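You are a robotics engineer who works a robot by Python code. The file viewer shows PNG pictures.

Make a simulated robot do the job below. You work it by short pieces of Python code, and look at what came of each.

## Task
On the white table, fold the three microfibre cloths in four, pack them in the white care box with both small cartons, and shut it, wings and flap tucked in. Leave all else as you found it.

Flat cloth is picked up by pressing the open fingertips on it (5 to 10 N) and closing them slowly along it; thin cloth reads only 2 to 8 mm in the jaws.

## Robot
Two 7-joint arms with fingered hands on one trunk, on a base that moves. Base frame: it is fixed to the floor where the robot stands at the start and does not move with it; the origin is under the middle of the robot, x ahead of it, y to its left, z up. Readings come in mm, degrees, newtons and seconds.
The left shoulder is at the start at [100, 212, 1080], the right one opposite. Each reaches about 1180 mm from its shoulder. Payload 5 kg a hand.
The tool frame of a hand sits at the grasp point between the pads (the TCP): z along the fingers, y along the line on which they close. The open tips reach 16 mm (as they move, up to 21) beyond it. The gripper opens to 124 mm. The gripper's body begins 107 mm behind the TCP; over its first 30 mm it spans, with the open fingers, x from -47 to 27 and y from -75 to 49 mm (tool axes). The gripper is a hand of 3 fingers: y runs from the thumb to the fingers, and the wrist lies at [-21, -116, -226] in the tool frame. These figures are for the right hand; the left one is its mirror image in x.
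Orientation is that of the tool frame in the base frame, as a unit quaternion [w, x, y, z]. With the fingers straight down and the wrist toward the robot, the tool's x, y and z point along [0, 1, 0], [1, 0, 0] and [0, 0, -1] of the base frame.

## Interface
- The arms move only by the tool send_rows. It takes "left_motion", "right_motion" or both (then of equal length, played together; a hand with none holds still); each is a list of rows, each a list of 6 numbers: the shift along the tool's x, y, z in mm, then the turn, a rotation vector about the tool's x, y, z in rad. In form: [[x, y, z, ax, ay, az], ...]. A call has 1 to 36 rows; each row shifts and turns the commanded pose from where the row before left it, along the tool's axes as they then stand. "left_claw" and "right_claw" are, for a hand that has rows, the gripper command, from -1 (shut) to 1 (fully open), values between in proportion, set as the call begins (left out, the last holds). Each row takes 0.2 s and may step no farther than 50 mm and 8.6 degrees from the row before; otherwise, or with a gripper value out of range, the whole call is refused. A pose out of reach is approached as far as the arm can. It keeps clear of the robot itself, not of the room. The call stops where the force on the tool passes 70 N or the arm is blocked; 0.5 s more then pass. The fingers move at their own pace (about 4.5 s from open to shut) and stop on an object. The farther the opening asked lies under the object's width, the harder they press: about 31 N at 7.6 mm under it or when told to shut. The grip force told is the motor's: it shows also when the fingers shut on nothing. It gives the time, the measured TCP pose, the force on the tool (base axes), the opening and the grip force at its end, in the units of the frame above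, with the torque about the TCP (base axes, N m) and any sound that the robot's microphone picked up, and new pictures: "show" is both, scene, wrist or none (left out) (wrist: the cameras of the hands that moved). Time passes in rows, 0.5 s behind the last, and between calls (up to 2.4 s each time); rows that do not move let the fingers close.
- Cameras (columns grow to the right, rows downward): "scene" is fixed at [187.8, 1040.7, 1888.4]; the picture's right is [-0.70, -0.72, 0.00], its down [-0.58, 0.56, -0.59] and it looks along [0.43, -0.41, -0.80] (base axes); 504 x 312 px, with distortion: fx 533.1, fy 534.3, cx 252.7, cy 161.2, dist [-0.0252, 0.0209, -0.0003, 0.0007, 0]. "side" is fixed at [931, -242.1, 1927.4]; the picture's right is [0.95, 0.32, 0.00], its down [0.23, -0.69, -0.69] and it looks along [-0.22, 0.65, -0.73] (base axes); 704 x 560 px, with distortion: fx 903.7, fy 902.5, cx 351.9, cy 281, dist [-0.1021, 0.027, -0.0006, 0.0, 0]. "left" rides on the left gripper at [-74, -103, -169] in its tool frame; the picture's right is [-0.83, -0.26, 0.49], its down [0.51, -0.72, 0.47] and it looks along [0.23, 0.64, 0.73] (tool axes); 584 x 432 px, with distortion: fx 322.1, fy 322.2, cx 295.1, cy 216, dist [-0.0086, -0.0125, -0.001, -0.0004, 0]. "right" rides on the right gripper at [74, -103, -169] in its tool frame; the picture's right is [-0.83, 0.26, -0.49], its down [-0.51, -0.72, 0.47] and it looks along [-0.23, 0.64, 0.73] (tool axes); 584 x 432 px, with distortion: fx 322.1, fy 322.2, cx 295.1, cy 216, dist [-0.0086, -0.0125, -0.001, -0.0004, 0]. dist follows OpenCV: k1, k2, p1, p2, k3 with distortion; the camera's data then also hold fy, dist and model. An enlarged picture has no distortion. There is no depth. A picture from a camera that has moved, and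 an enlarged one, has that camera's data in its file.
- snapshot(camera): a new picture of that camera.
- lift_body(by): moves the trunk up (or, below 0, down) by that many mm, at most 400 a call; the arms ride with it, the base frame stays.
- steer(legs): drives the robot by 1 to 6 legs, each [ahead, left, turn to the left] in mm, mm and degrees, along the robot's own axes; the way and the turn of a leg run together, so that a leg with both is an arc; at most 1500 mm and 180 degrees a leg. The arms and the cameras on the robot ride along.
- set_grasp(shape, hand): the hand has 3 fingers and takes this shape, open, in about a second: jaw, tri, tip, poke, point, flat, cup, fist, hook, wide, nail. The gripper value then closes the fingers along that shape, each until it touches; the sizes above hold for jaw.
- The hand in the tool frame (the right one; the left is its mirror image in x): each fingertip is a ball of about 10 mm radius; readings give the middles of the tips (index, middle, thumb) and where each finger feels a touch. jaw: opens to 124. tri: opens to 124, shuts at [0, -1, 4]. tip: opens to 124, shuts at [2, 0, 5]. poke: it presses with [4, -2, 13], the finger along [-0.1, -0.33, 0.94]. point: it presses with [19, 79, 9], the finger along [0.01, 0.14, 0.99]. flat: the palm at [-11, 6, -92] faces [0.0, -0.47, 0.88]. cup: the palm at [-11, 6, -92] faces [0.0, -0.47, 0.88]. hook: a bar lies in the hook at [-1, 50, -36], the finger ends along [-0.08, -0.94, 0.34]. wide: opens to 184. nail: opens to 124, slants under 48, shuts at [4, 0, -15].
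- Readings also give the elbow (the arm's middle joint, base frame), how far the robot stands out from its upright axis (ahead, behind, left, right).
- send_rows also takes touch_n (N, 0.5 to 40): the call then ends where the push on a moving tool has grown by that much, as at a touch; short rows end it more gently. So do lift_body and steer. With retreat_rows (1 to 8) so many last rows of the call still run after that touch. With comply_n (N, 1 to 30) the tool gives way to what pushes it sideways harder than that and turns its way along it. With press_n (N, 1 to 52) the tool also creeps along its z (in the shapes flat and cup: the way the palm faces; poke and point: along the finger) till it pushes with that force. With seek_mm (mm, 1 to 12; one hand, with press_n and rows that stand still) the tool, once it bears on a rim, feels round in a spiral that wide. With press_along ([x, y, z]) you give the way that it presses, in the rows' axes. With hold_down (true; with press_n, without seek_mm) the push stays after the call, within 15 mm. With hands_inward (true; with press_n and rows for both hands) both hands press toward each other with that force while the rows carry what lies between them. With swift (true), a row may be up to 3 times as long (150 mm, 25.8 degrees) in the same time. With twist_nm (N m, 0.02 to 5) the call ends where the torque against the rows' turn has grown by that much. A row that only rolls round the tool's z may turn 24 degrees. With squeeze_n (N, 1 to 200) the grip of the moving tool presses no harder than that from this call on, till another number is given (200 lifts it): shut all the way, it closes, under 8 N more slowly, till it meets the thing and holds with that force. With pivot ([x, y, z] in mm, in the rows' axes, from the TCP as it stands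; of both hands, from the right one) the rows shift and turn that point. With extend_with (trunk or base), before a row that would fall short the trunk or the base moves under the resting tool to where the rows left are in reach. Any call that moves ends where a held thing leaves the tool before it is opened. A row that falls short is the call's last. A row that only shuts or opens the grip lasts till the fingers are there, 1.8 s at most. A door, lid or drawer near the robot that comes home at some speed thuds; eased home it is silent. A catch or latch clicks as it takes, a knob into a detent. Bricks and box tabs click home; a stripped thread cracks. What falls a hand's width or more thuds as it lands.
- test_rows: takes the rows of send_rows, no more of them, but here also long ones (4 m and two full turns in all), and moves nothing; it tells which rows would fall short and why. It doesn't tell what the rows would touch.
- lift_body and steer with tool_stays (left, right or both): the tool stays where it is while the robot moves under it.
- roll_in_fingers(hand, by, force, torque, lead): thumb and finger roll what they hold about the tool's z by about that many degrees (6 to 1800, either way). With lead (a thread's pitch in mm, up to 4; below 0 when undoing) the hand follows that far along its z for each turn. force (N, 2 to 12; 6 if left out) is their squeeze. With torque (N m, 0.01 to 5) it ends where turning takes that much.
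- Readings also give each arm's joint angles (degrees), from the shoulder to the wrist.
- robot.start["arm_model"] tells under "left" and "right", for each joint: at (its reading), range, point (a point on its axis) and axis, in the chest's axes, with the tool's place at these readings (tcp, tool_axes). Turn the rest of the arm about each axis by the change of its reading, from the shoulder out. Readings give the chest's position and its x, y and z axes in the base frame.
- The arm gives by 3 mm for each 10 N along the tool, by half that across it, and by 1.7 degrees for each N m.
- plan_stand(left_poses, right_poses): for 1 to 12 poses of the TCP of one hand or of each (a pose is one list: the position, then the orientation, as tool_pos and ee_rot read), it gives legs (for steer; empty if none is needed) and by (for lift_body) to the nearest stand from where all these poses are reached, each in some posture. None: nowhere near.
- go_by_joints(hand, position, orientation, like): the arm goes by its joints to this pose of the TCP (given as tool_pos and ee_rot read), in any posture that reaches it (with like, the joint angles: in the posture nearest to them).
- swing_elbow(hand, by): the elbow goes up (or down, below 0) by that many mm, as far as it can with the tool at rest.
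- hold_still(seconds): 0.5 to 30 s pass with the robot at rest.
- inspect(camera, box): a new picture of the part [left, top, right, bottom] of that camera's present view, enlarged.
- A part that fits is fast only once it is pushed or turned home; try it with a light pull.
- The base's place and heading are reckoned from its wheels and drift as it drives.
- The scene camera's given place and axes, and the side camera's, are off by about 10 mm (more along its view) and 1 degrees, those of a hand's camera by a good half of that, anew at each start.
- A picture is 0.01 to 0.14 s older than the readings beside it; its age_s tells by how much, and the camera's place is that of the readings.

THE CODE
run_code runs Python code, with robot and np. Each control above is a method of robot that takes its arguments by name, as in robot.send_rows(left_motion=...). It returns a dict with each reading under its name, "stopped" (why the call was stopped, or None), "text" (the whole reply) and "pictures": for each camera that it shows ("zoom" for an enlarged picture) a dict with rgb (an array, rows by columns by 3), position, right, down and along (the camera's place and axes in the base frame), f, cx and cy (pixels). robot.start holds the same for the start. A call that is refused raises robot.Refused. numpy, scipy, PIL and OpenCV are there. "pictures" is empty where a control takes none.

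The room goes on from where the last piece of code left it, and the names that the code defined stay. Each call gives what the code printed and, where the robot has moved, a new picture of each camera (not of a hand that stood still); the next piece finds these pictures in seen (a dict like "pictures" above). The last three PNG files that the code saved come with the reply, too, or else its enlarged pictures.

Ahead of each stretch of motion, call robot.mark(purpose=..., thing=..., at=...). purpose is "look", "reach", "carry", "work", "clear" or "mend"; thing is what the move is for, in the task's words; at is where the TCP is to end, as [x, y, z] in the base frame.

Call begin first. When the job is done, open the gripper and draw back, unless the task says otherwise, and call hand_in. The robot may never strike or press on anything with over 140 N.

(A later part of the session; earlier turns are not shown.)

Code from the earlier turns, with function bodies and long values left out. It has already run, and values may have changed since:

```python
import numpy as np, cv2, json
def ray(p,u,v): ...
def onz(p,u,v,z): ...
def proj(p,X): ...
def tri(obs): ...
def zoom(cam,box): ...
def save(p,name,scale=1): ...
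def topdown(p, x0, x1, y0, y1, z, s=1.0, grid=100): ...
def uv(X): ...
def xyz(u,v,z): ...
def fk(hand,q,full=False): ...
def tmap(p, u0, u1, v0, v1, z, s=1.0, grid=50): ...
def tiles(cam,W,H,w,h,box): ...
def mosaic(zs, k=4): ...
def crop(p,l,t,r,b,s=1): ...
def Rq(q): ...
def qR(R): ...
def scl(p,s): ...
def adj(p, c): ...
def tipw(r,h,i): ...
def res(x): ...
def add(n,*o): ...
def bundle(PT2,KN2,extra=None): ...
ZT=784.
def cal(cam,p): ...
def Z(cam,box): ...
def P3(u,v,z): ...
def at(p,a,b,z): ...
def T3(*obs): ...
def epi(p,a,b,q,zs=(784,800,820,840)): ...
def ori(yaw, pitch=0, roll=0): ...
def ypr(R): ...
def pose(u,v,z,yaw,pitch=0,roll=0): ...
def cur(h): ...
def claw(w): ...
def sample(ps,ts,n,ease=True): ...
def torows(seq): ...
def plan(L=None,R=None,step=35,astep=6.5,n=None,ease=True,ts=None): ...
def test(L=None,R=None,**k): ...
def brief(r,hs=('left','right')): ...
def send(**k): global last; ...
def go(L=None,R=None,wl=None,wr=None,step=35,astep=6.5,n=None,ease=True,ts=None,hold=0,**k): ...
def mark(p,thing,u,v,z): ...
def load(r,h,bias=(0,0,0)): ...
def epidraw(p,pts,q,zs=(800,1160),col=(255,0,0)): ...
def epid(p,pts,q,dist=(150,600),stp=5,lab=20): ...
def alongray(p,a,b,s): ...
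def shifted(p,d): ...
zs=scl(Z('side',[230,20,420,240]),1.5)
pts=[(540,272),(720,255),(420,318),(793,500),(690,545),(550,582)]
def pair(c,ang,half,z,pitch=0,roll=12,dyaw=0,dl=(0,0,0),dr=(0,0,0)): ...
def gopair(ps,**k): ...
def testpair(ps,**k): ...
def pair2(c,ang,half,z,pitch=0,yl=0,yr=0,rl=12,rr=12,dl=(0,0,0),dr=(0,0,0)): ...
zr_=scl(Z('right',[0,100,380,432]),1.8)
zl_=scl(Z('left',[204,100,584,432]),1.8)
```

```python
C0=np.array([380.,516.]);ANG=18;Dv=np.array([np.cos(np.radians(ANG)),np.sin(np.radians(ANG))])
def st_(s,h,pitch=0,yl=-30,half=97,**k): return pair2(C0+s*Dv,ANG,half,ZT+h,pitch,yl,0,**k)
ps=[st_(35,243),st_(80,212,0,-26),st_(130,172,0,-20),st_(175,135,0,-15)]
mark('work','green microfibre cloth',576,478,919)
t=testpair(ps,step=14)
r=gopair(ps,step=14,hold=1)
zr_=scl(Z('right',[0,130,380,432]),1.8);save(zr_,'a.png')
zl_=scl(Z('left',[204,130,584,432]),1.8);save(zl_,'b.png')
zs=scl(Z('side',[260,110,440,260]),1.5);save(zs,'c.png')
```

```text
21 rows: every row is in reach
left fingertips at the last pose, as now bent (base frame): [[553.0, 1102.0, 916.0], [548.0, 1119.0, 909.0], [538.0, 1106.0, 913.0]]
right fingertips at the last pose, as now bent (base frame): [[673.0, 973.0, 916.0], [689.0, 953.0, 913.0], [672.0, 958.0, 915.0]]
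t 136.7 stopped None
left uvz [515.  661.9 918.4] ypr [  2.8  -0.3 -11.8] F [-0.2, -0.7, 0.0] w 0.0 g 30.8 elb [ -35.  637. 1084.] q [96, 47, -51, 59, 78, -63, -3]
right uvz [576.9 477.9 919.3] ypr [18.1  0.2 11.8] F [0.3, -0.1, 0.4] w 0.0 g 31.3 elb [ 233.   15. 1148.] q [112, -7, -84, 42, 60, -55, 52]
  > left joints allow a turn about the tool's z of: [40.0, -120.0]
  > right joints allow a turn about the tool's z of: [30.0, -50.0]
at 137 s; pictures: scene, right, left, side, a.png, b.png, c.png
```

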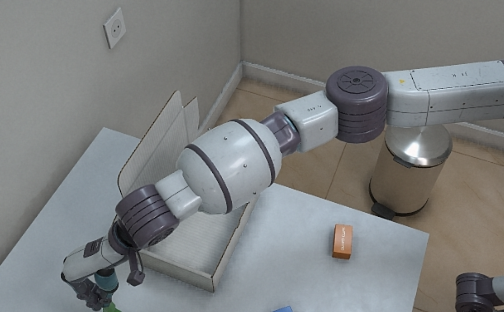

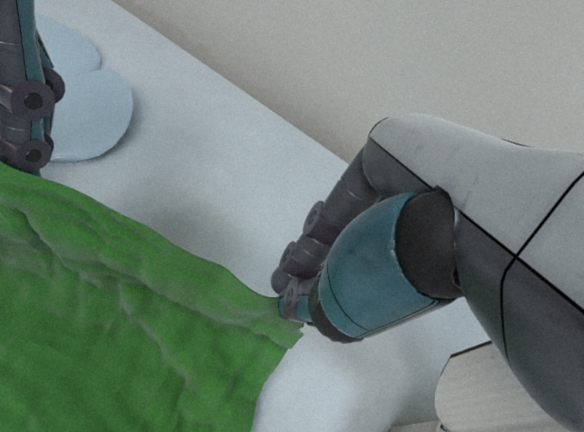

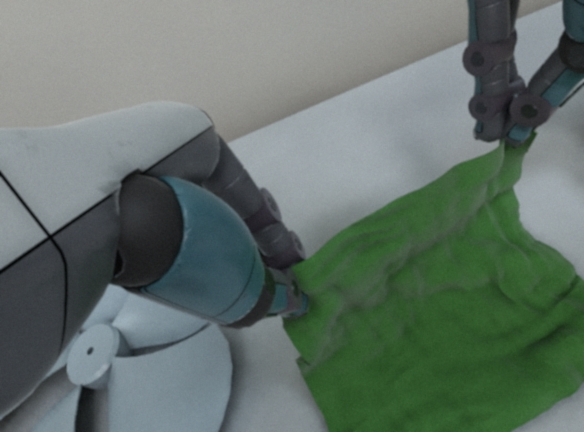

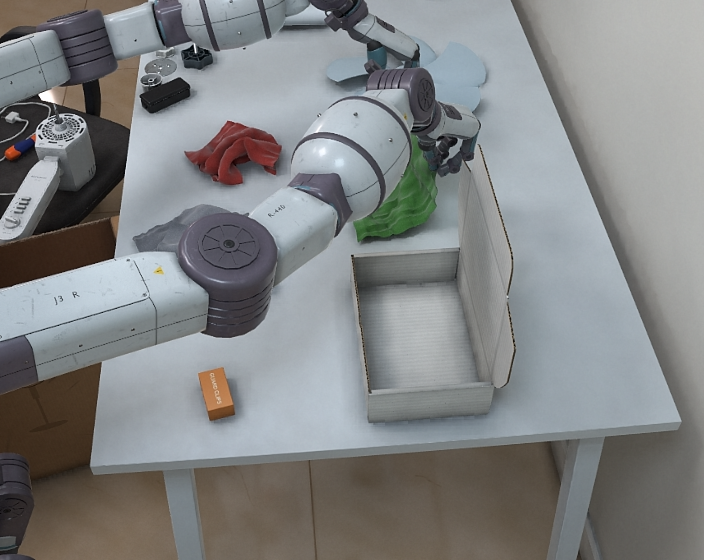

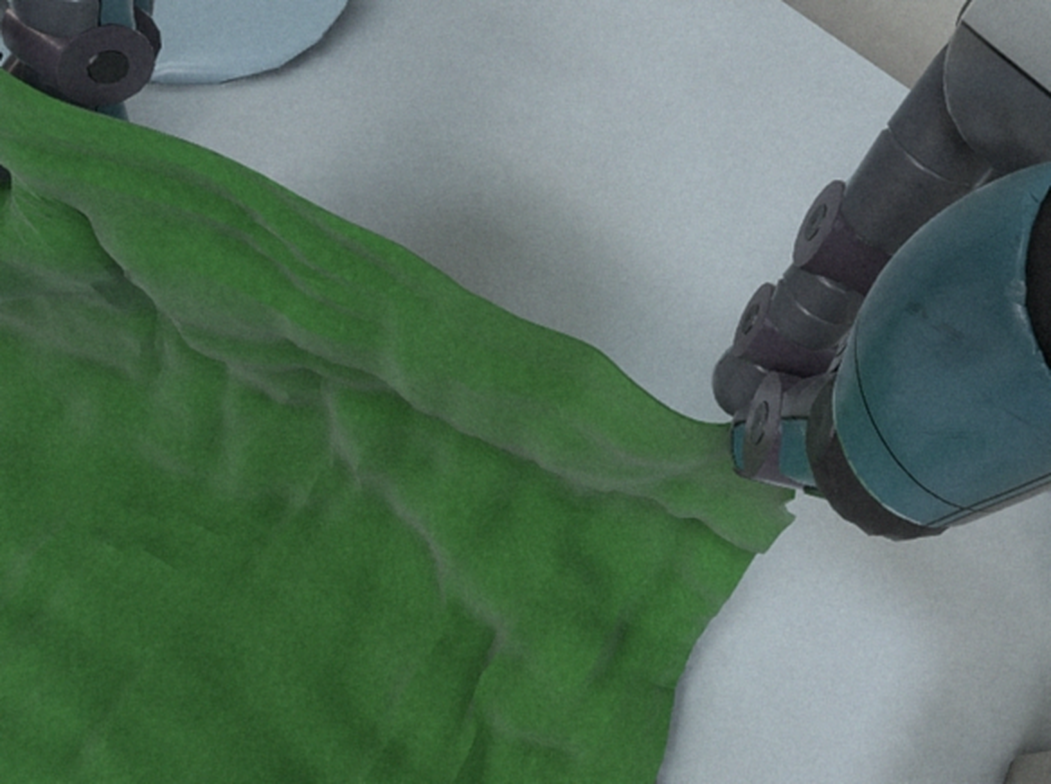

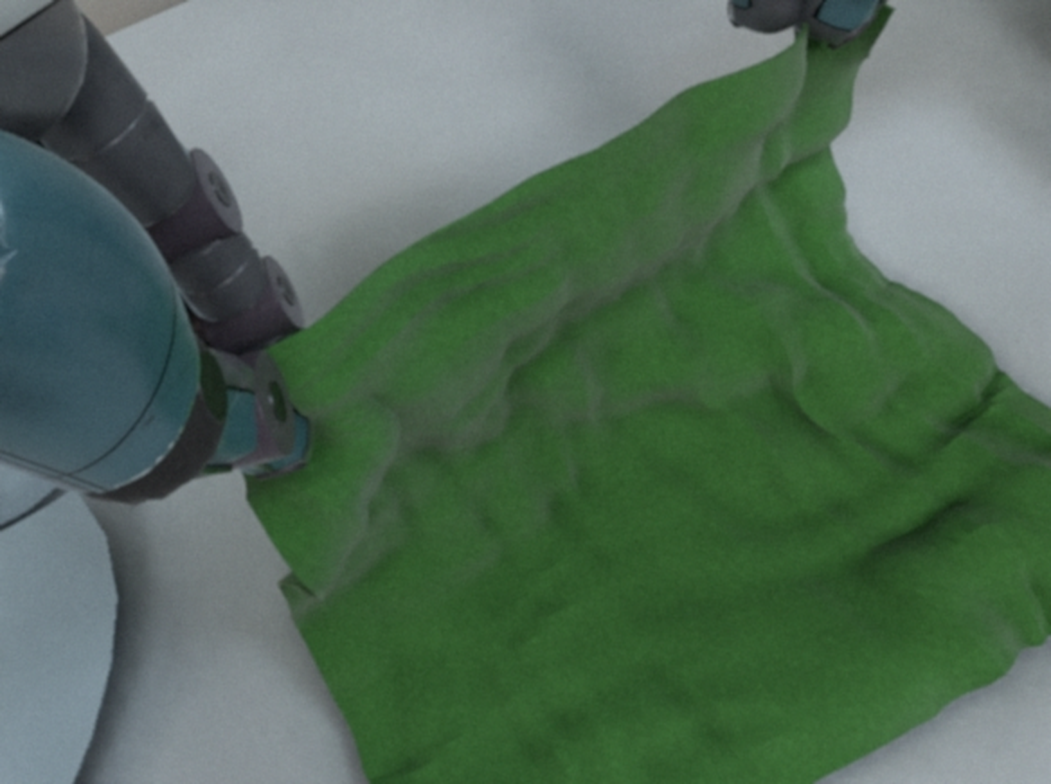

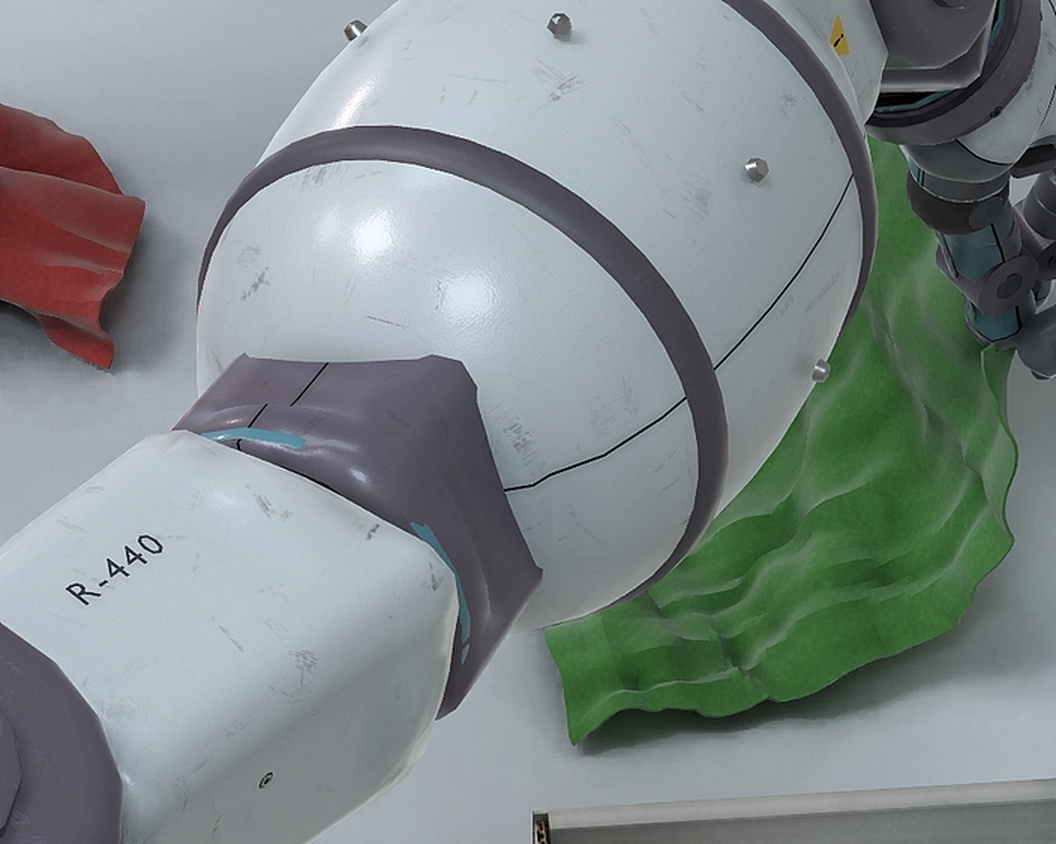

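```python
def sn(p): d=np.array(p[:2])-C0;return np.array([d@Dv,d@np.array([-Dv[1],Dv[0]])]).round(1)
for n,p in [('G2',at(zs,572,742,789)),('edge',at(zs,545,630,787)),('side',at(zs,770,698,790)),('Ledge1',at(zl_,815,783,786)),('Ledge2',at(zl_,1000,675,786)),('Lside',at(zl_,368,783,788))]: print(n,p,sn(p))
ps=[st_(150,132,4,-14),st_(110,116,12,-12),st_(72,88,20,-10)]
r=gopair(ps,step=14,hold=1)
zr_=scl(Z('right',[0,130,380,432]),1.8);save(zr_,'a.png')
zl_=scl(Z('left',[204,130,584,432]),1.8);save(zl_,'b.png')
zs=scl(Z('side',[260,110,440,260]),1.5);save(zs,'c.png')
```

```text
G2 [431.5 424.7 789. ] [  20.8 -102.7]
edge [427.8 479.4 787. ] [ 34.2 -49.5]
side [496.7 438.4 790. ] [  87.  -109.9]
Ledge1 [413. 563. 786.] [45.9 34.5]
Ledge2 [423.9 503.7 786. ] [ 37.9 -25.3]
Lside [443.6 686.5 788. ] [113.2 142.5]
t 139.3 stopped None
left uvz [418.9 630.1 872.4] ypr [  8.5  20.1 -12.1] F [-0.2, -0.7, -0.2] w 0.0 g 31.2 elb [-214.  700. 1058.] q [71, 66, -46, 93, 63, -31, 24]
right uvz [478.6 446.4 872.2] ypr [17.7 19.9 12.3] F [0.6, 0.0, 0.4] w 0.0 g 31.6 elb [ 256. -108. 1095.] q [107, 8, -93, 82, 22, -58, 90]
  > left joints allow a turn about the tool's z of: [0.0, -160.0]
  > right joints allow a turn about the tool's z of: [120.0, -150.0]
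at 139 s; pictures: scene, right, left, side, a.png, b.png, c.png
```

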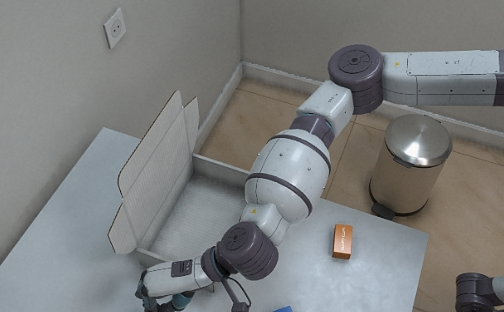

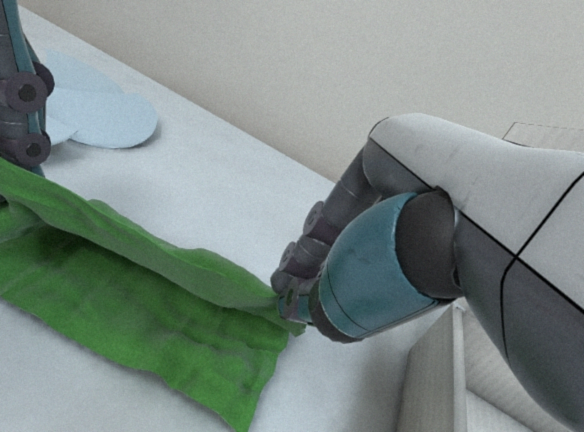

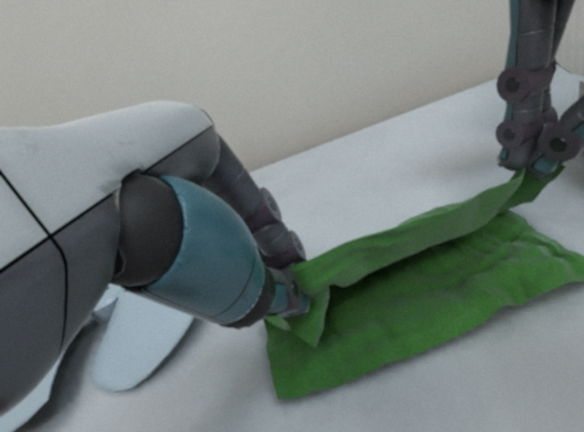

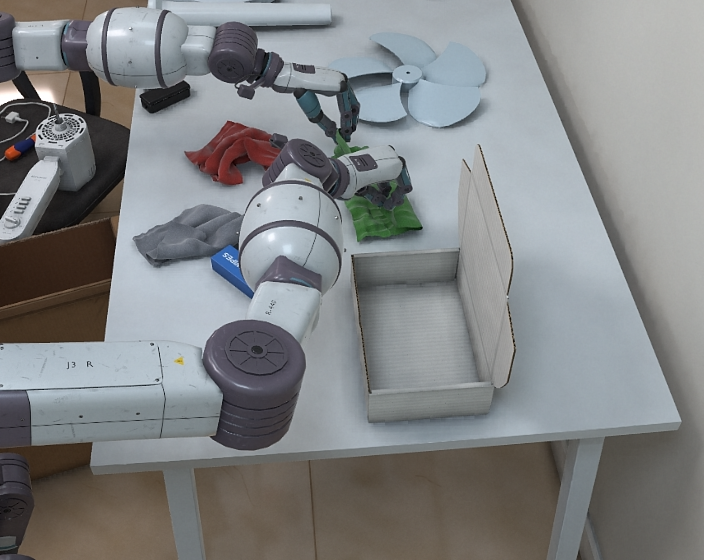

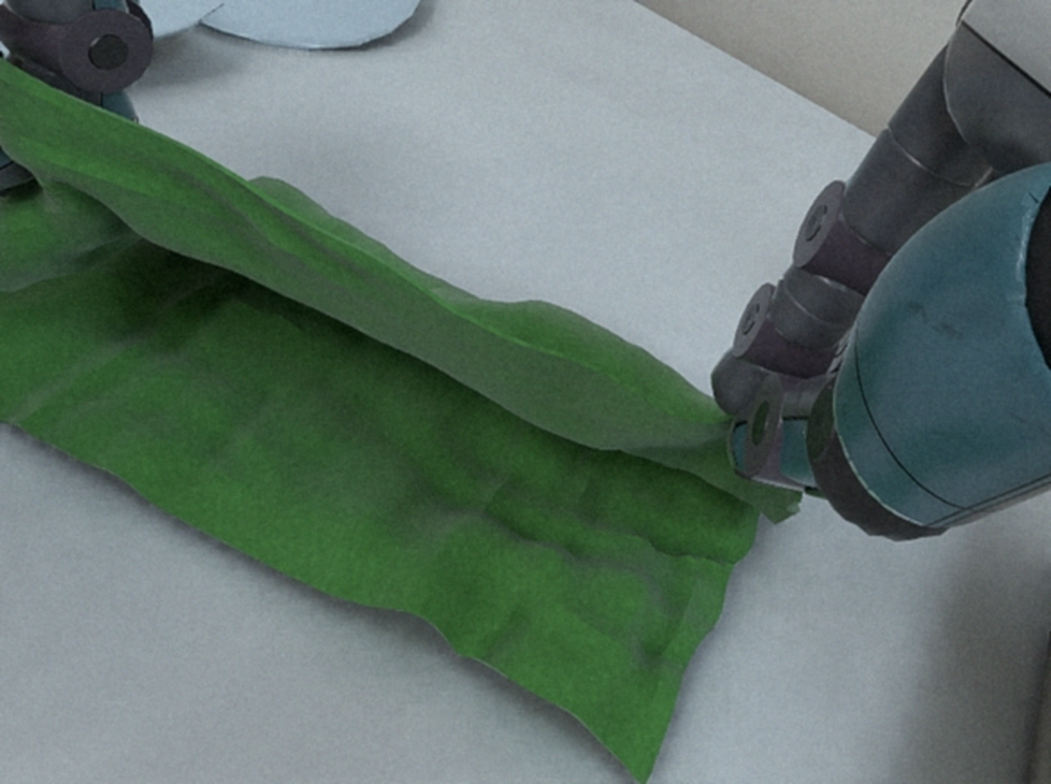

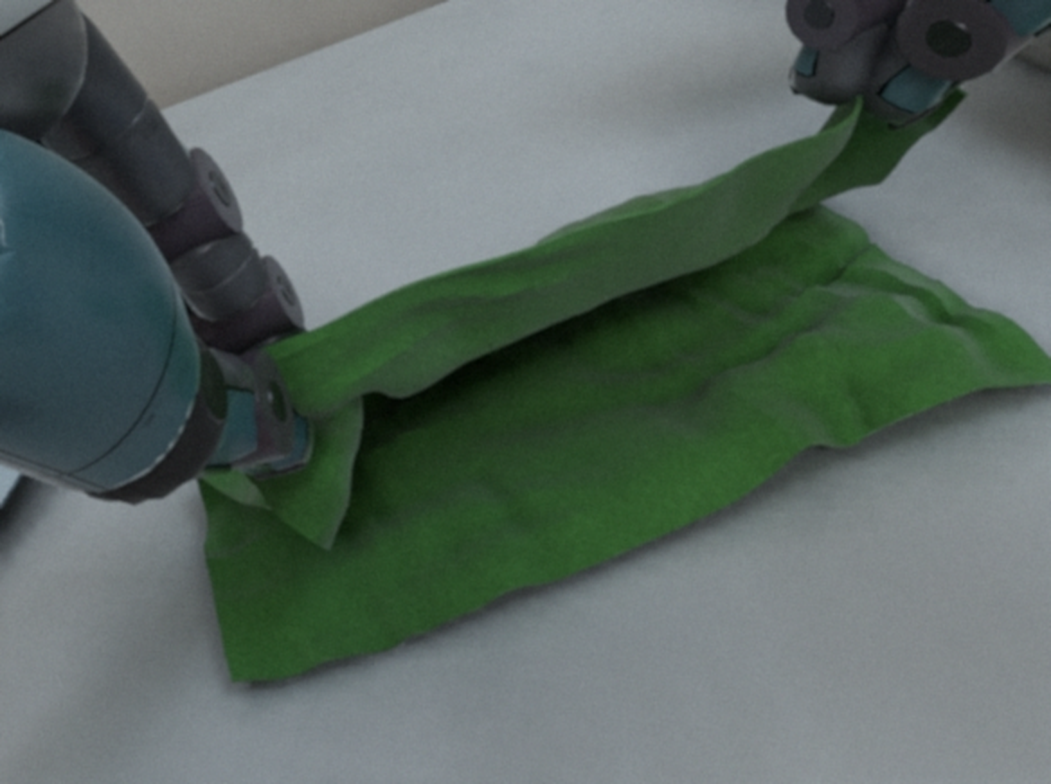

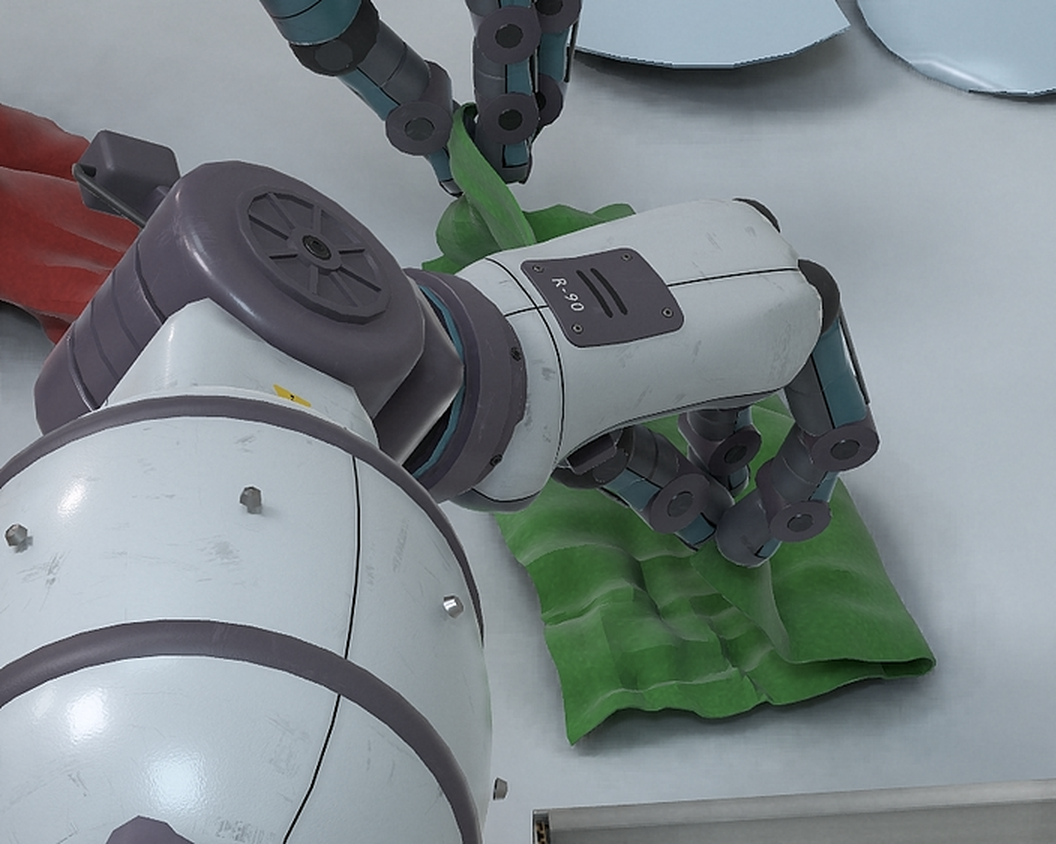

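```python
for n,p in [('G3',at(zl_,232,681,786)),('G2 side',at(zs,572,742,789)),('G2 right',at(zr_,645,783,787)),('mid',at(zl_,700,520,785)),('mid r',at(zr_,300,585,784)),('crease',at(zs,935,665,792)),('Lside',at(zl_,205,545,788))]: print(n,p,sn(p))
print('G1 tip',T3((zl_,962,90),(zr_,800,493)),'held',sn(uv(cur('right')[0])),sn(uv(cur('left')[0])))
print('G1 tip side',T3((zl_,962,90),(zs,695,558)))
```

```text
G3 [401.  674.4 786. ] [ 68.9 144.1]
G2 side [431.5 424.7 789. ] [  20.8 -102.7]
G2 right [427.8 428.7 787. ] [ 18.5 -97.8]
mid [416. 535. 785.] [40.1  6.9]
mid r [416.  528.6 784. ] [38.1  0.8]
crease [551.3 447.  792. ] [ 141.6 -118.6]
Lside [448.4 685.7 788. ] [117.5 140.2]
G1 tip (array([473.4, 432.6, 852.5]), [1.3, 1.3]) held [ 72.2 -96.7] [72.2 96.5]
G1 tip side (array([470.6, 435.3, 855.8]), [0.3, 0.3])
at 139 s; pictures: none, as the robot has not moved
```

```python
mark('work','green microfibre cloth',441,448,809)
Lw=[pose(432,644,845,2,28,-12),pose(430,646,815,0,35,-10)]
Rw=[pose(460,448,843,10,28,12),pose(442,449,811,7,35,10)]
t=test(Lw,Rw,step=12)
r=go(Lw,Rw,step=12,astep=4,hold=1)
zr_=scl(Z('right',[0,130,380,432]),1.8);save(zr_,'a.png')
zl_=scl(Z('left',[204,130,584,432]),1.8);save(zl_,'b.png')
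zs=scl(Z('side',[290,120,440,260]),1.5);save(zs,'c.png')
```

```text
8 rows: every row is in reach
left fingertips at the last pose, as now bent (base frame): [[482.0, 1053.0, 814.0], [480.0, 1071.0, 812.0], [471.0, 1060.0, 805.0]]
right fingertips at the last pose, as now bent (base frame): [[565.0, 893.0, 809.0], [577.0, 871.0, 806.0], [563.0, 880.0, 802.0]]
t 141.4 stopped None
left uvz [430.5 646.7 814. ] ypr [ -0.2  35.2 -10. ] F [0.0, -1.4, 0.3] w 0.0 g 30.8 elb [-226.  680. 1002.] q [59, 62, -38, 84, 105, -12, -32]
right uvz [441.8 448.8 810.8] ypr [ 7.2 35.   9.6] F [0.3, 0.3, 0.2] w 0.0 g 30.9 elb [ 229.  -67. 1032.] q [99, 3, -100, 82, -4, -76, 107]
  > left joints allow a turn about the tool's z of: [150.0, 0.0]
  > right joints allow a turn about the tool's z of: [110.0, -190.0]
at 143 s; pictures: scene, right, left, side, a.png, b.png, c.png
```

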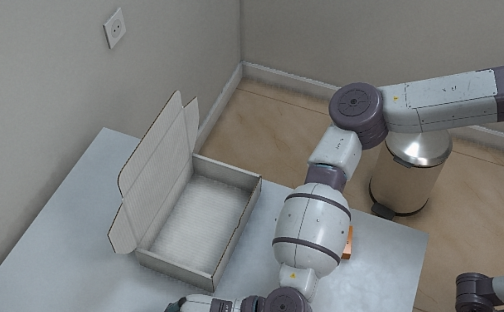

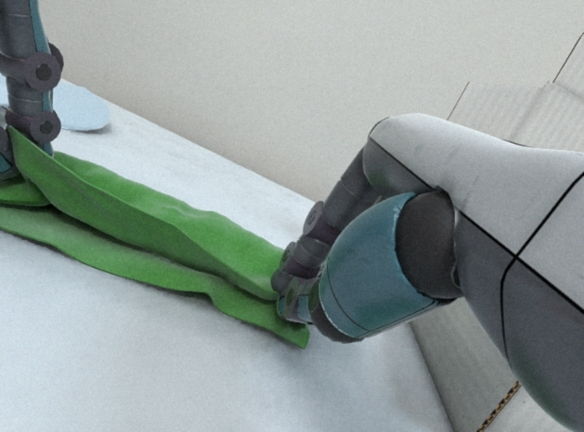

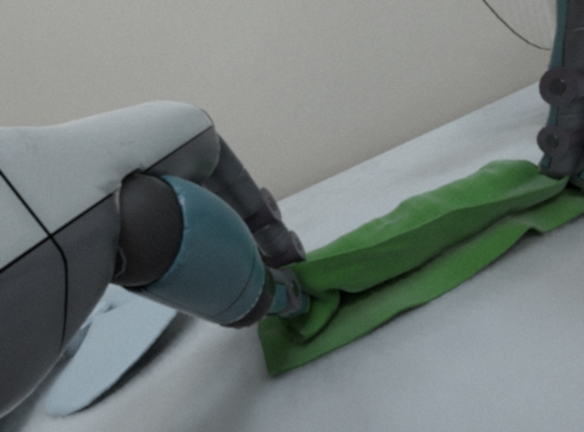

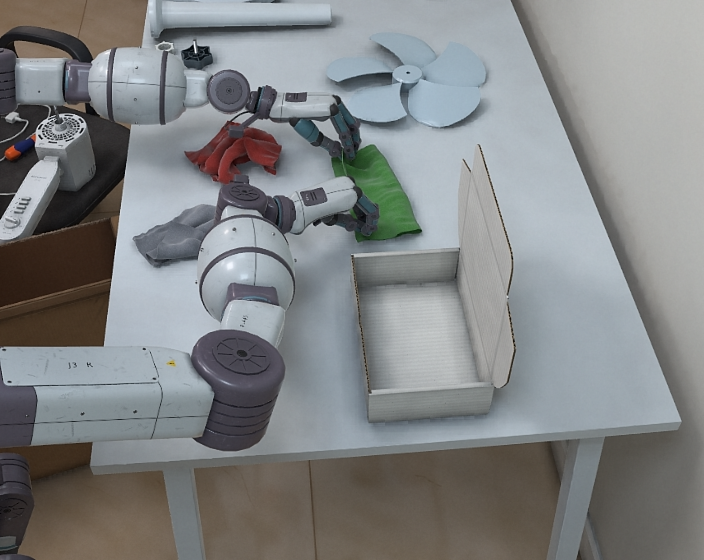

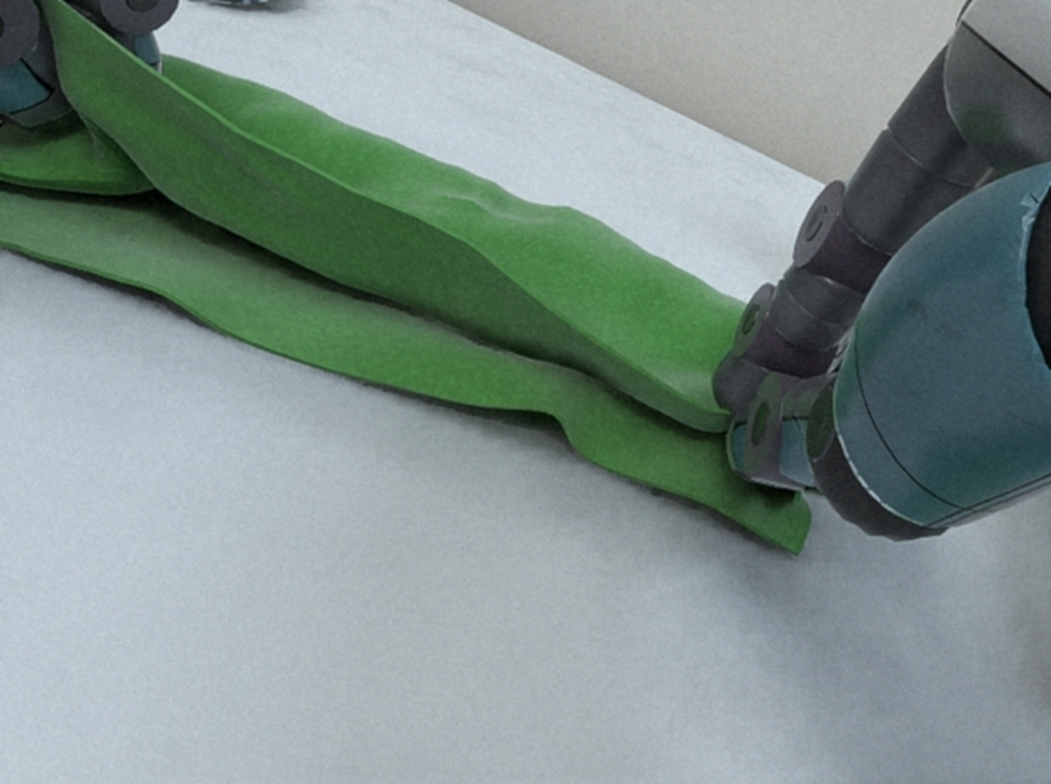

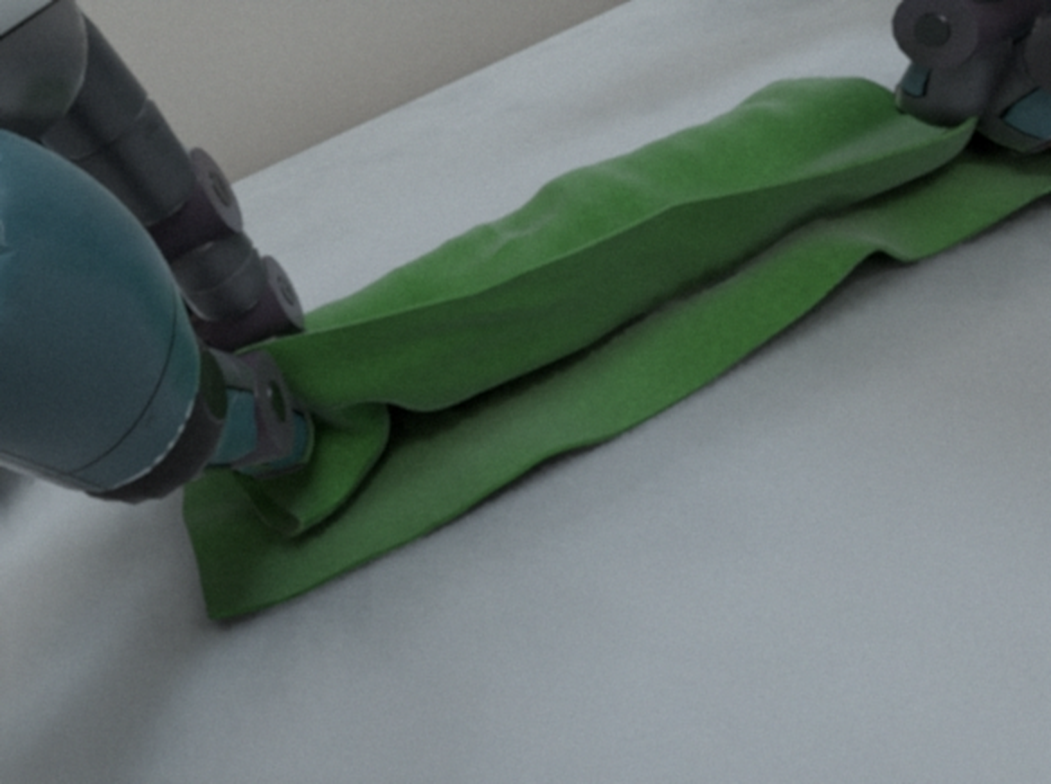

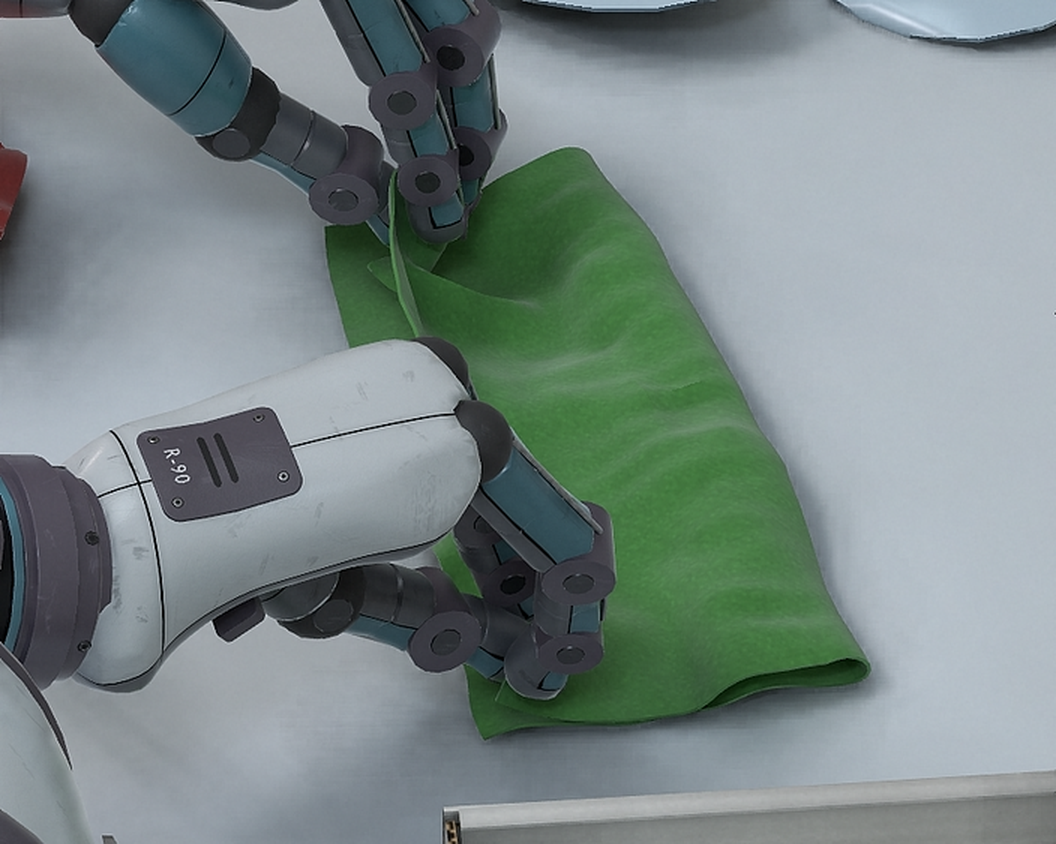

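```python
Lw=[pose(405,650,812,2,35,-10)]
Rw=[pose(435,447,809,7,35,10)]
r=go(Lw,Rw,step=8,hold=1)
zl_=scl(Z('left',[204,130,584,432]),1.8);save(zl_,'b.png')
zs=scl(Z('side',[290,120,440,260]),1.5);save(zs,'c.png')
```

```text
t 144.6 stopped None
left uvz [404.6 649.2 811.3] ypr [  1.9  34.8 -10. ] F [0.7, -2.5, -0.7] w 0.0 g 31.4 elb [-246.  696. 1035.] q [60, 67, -46, 88, 99, -5, -21]
right uvz [434.9 446.8 809.2] ypr [ 7.  34.9 10.3] F [-0.8, 1.0, 0.6] w 0.0 g 30.7 elb [ 229.  -70. 1029.] q [99, 3, -100, 83, -4, -76, 108]
  > left joints allow a turn about the tool's z of: [0.0, 0.0]
  > right joints allow a turn about the tool's z of: [110.0, -190.0]
at 145 s; pictures: scene, right, left, side, b.png, c.png
```

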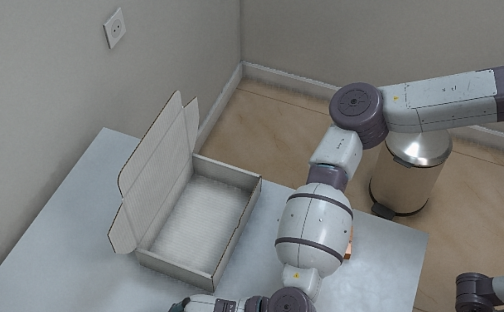

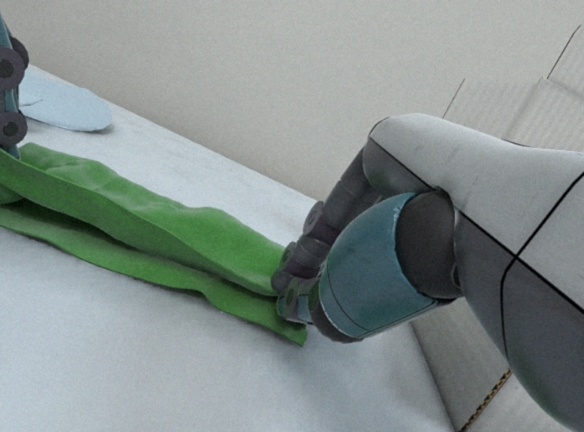

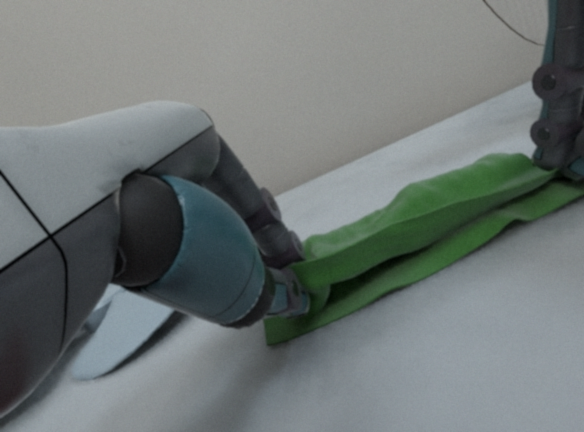

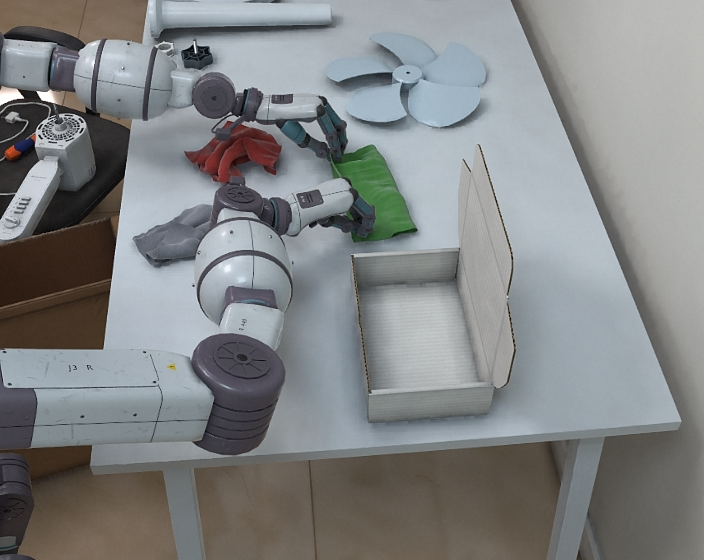

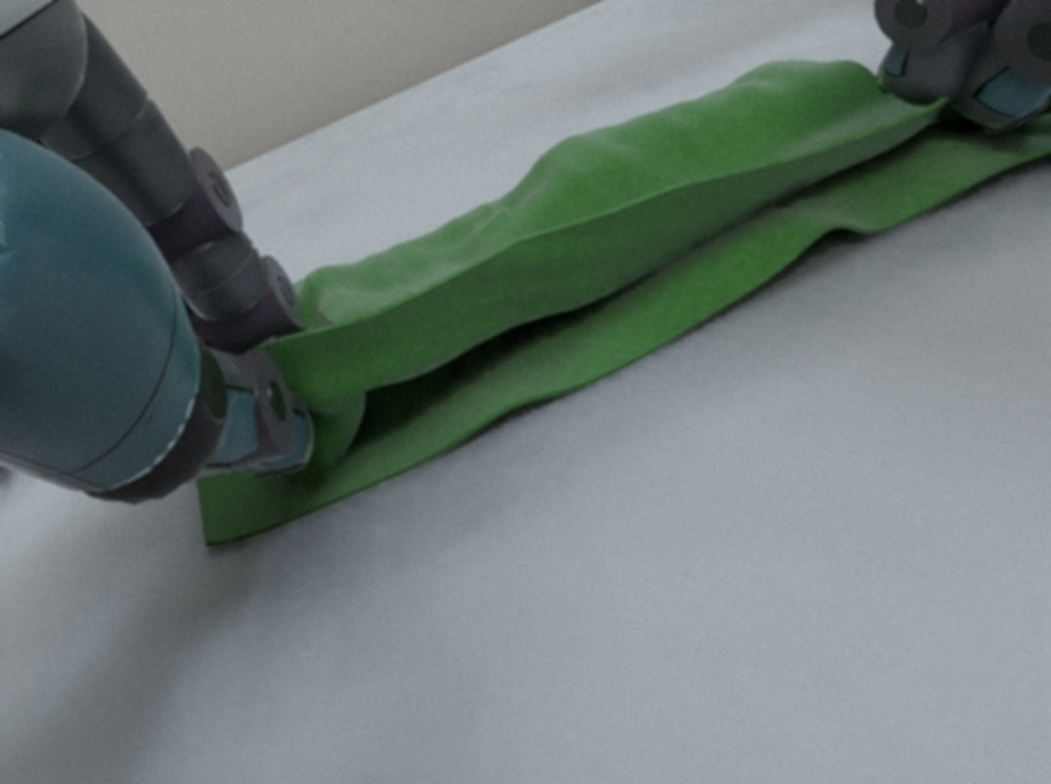

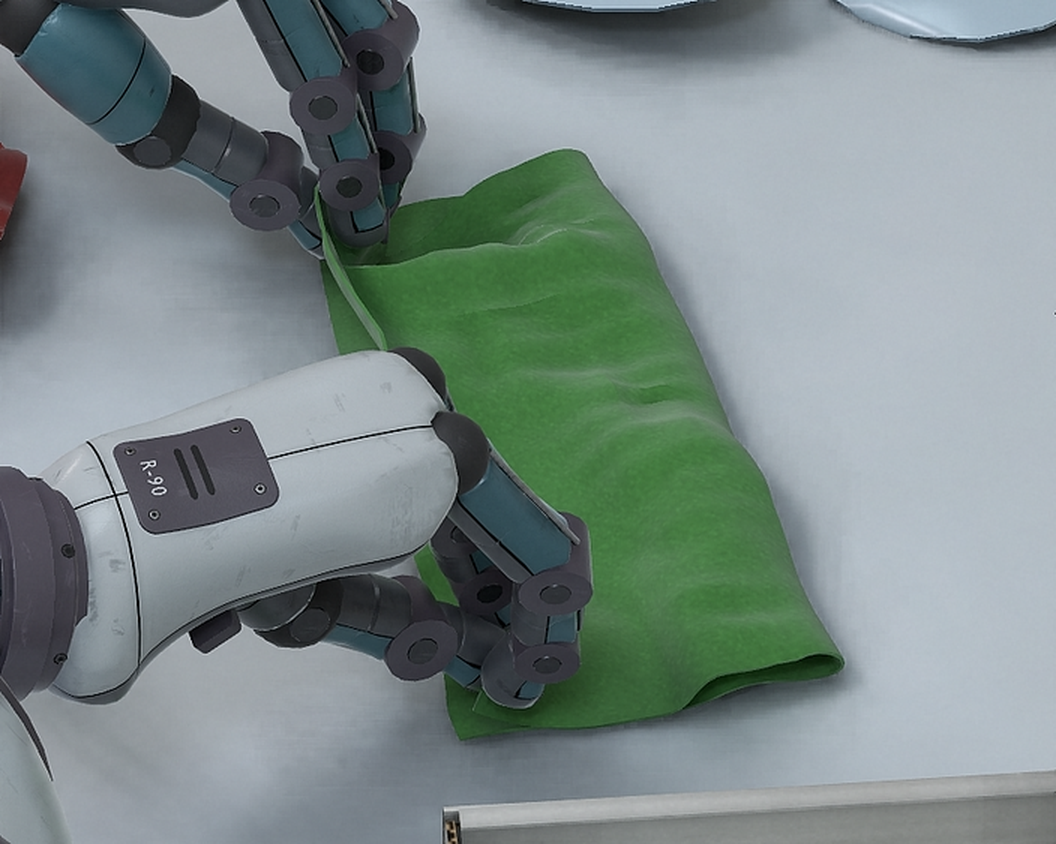

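```python
mark('clear','green microfibre cloth',380,440,880)
r=go([pose(404,648,820,2,33,-10)],[pose(434,447,817,7,33,10)],wl=24,wr=24,n=4,hold=1)
Lw=[pose(372,650,828,0,28,-10),pose(345,680,900,-12,10,-8)]
Rw=[pose(405,443,826,8,28,10),pose(385,425,900,30,10,6)]
r=go(Lw,Rw,wl=50,wr=50,step=18,astep=5)
zr_=scl(Z('right',[0,60,380,432]),1.8);save(zr_,'a.png')
zl_=scl(Z('left',[204,60,584,432]),1.8);save(zl_,'b.png')
zs=scl(Z('side',[290,120,440,260]),1.5);save(zs,'c.png')
```

```text
t 145.8 stopped None
left uvz [403.5 648.8 820.5] ypr [  2.1  32.9 -10.2] F [-0.2, -1.1, -0.1] w 24.1 g 0.0 elb [-241.  705. 1060.] q [66, 69, -53, 89, 89, -5, -8]
right uvz [434.6 446.6 816.8] ypr [ 7.  33.1 10.2] F [0.1, 0.0, 0.3] w 24.9 g 0.0 elb [ 230.  -72. 1034.] q [99, 3, -98, 84, -2, -76, 106]
  > left joints allow a turn about the tool's z of: [0.0, 0.0]
  > right joints allow a turn about the tool's z of: [110.0, -190.0]
t 148.3 stopped None
left uvz [345.3 679.3 900.2] ypr [-11.7  10.2  -7.6] F [0.3, -0.7, 0.0] w 47.8 g 0.1 elb [-235.  716. 1108.] q [78, 72, -50, 87, 100, -46, -20]
right uvz [384.  426.1 900.6] ypr [29.9  9.9  5.9] F [0.3, -0.2, 0.2] w 49.3 g 0.1 elb [ 265. -130. 1129.] q [111, 11, -92, 93, 38, -64, 77]
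  > left joints allow a turn about the tool's z of: [150.0, -180.0]
  > right joints allow a turn about the tool's z of: [130.0, -50.0]
at 148 s; pictures: scene, right, left, side, a.png, b.png, c.png
```

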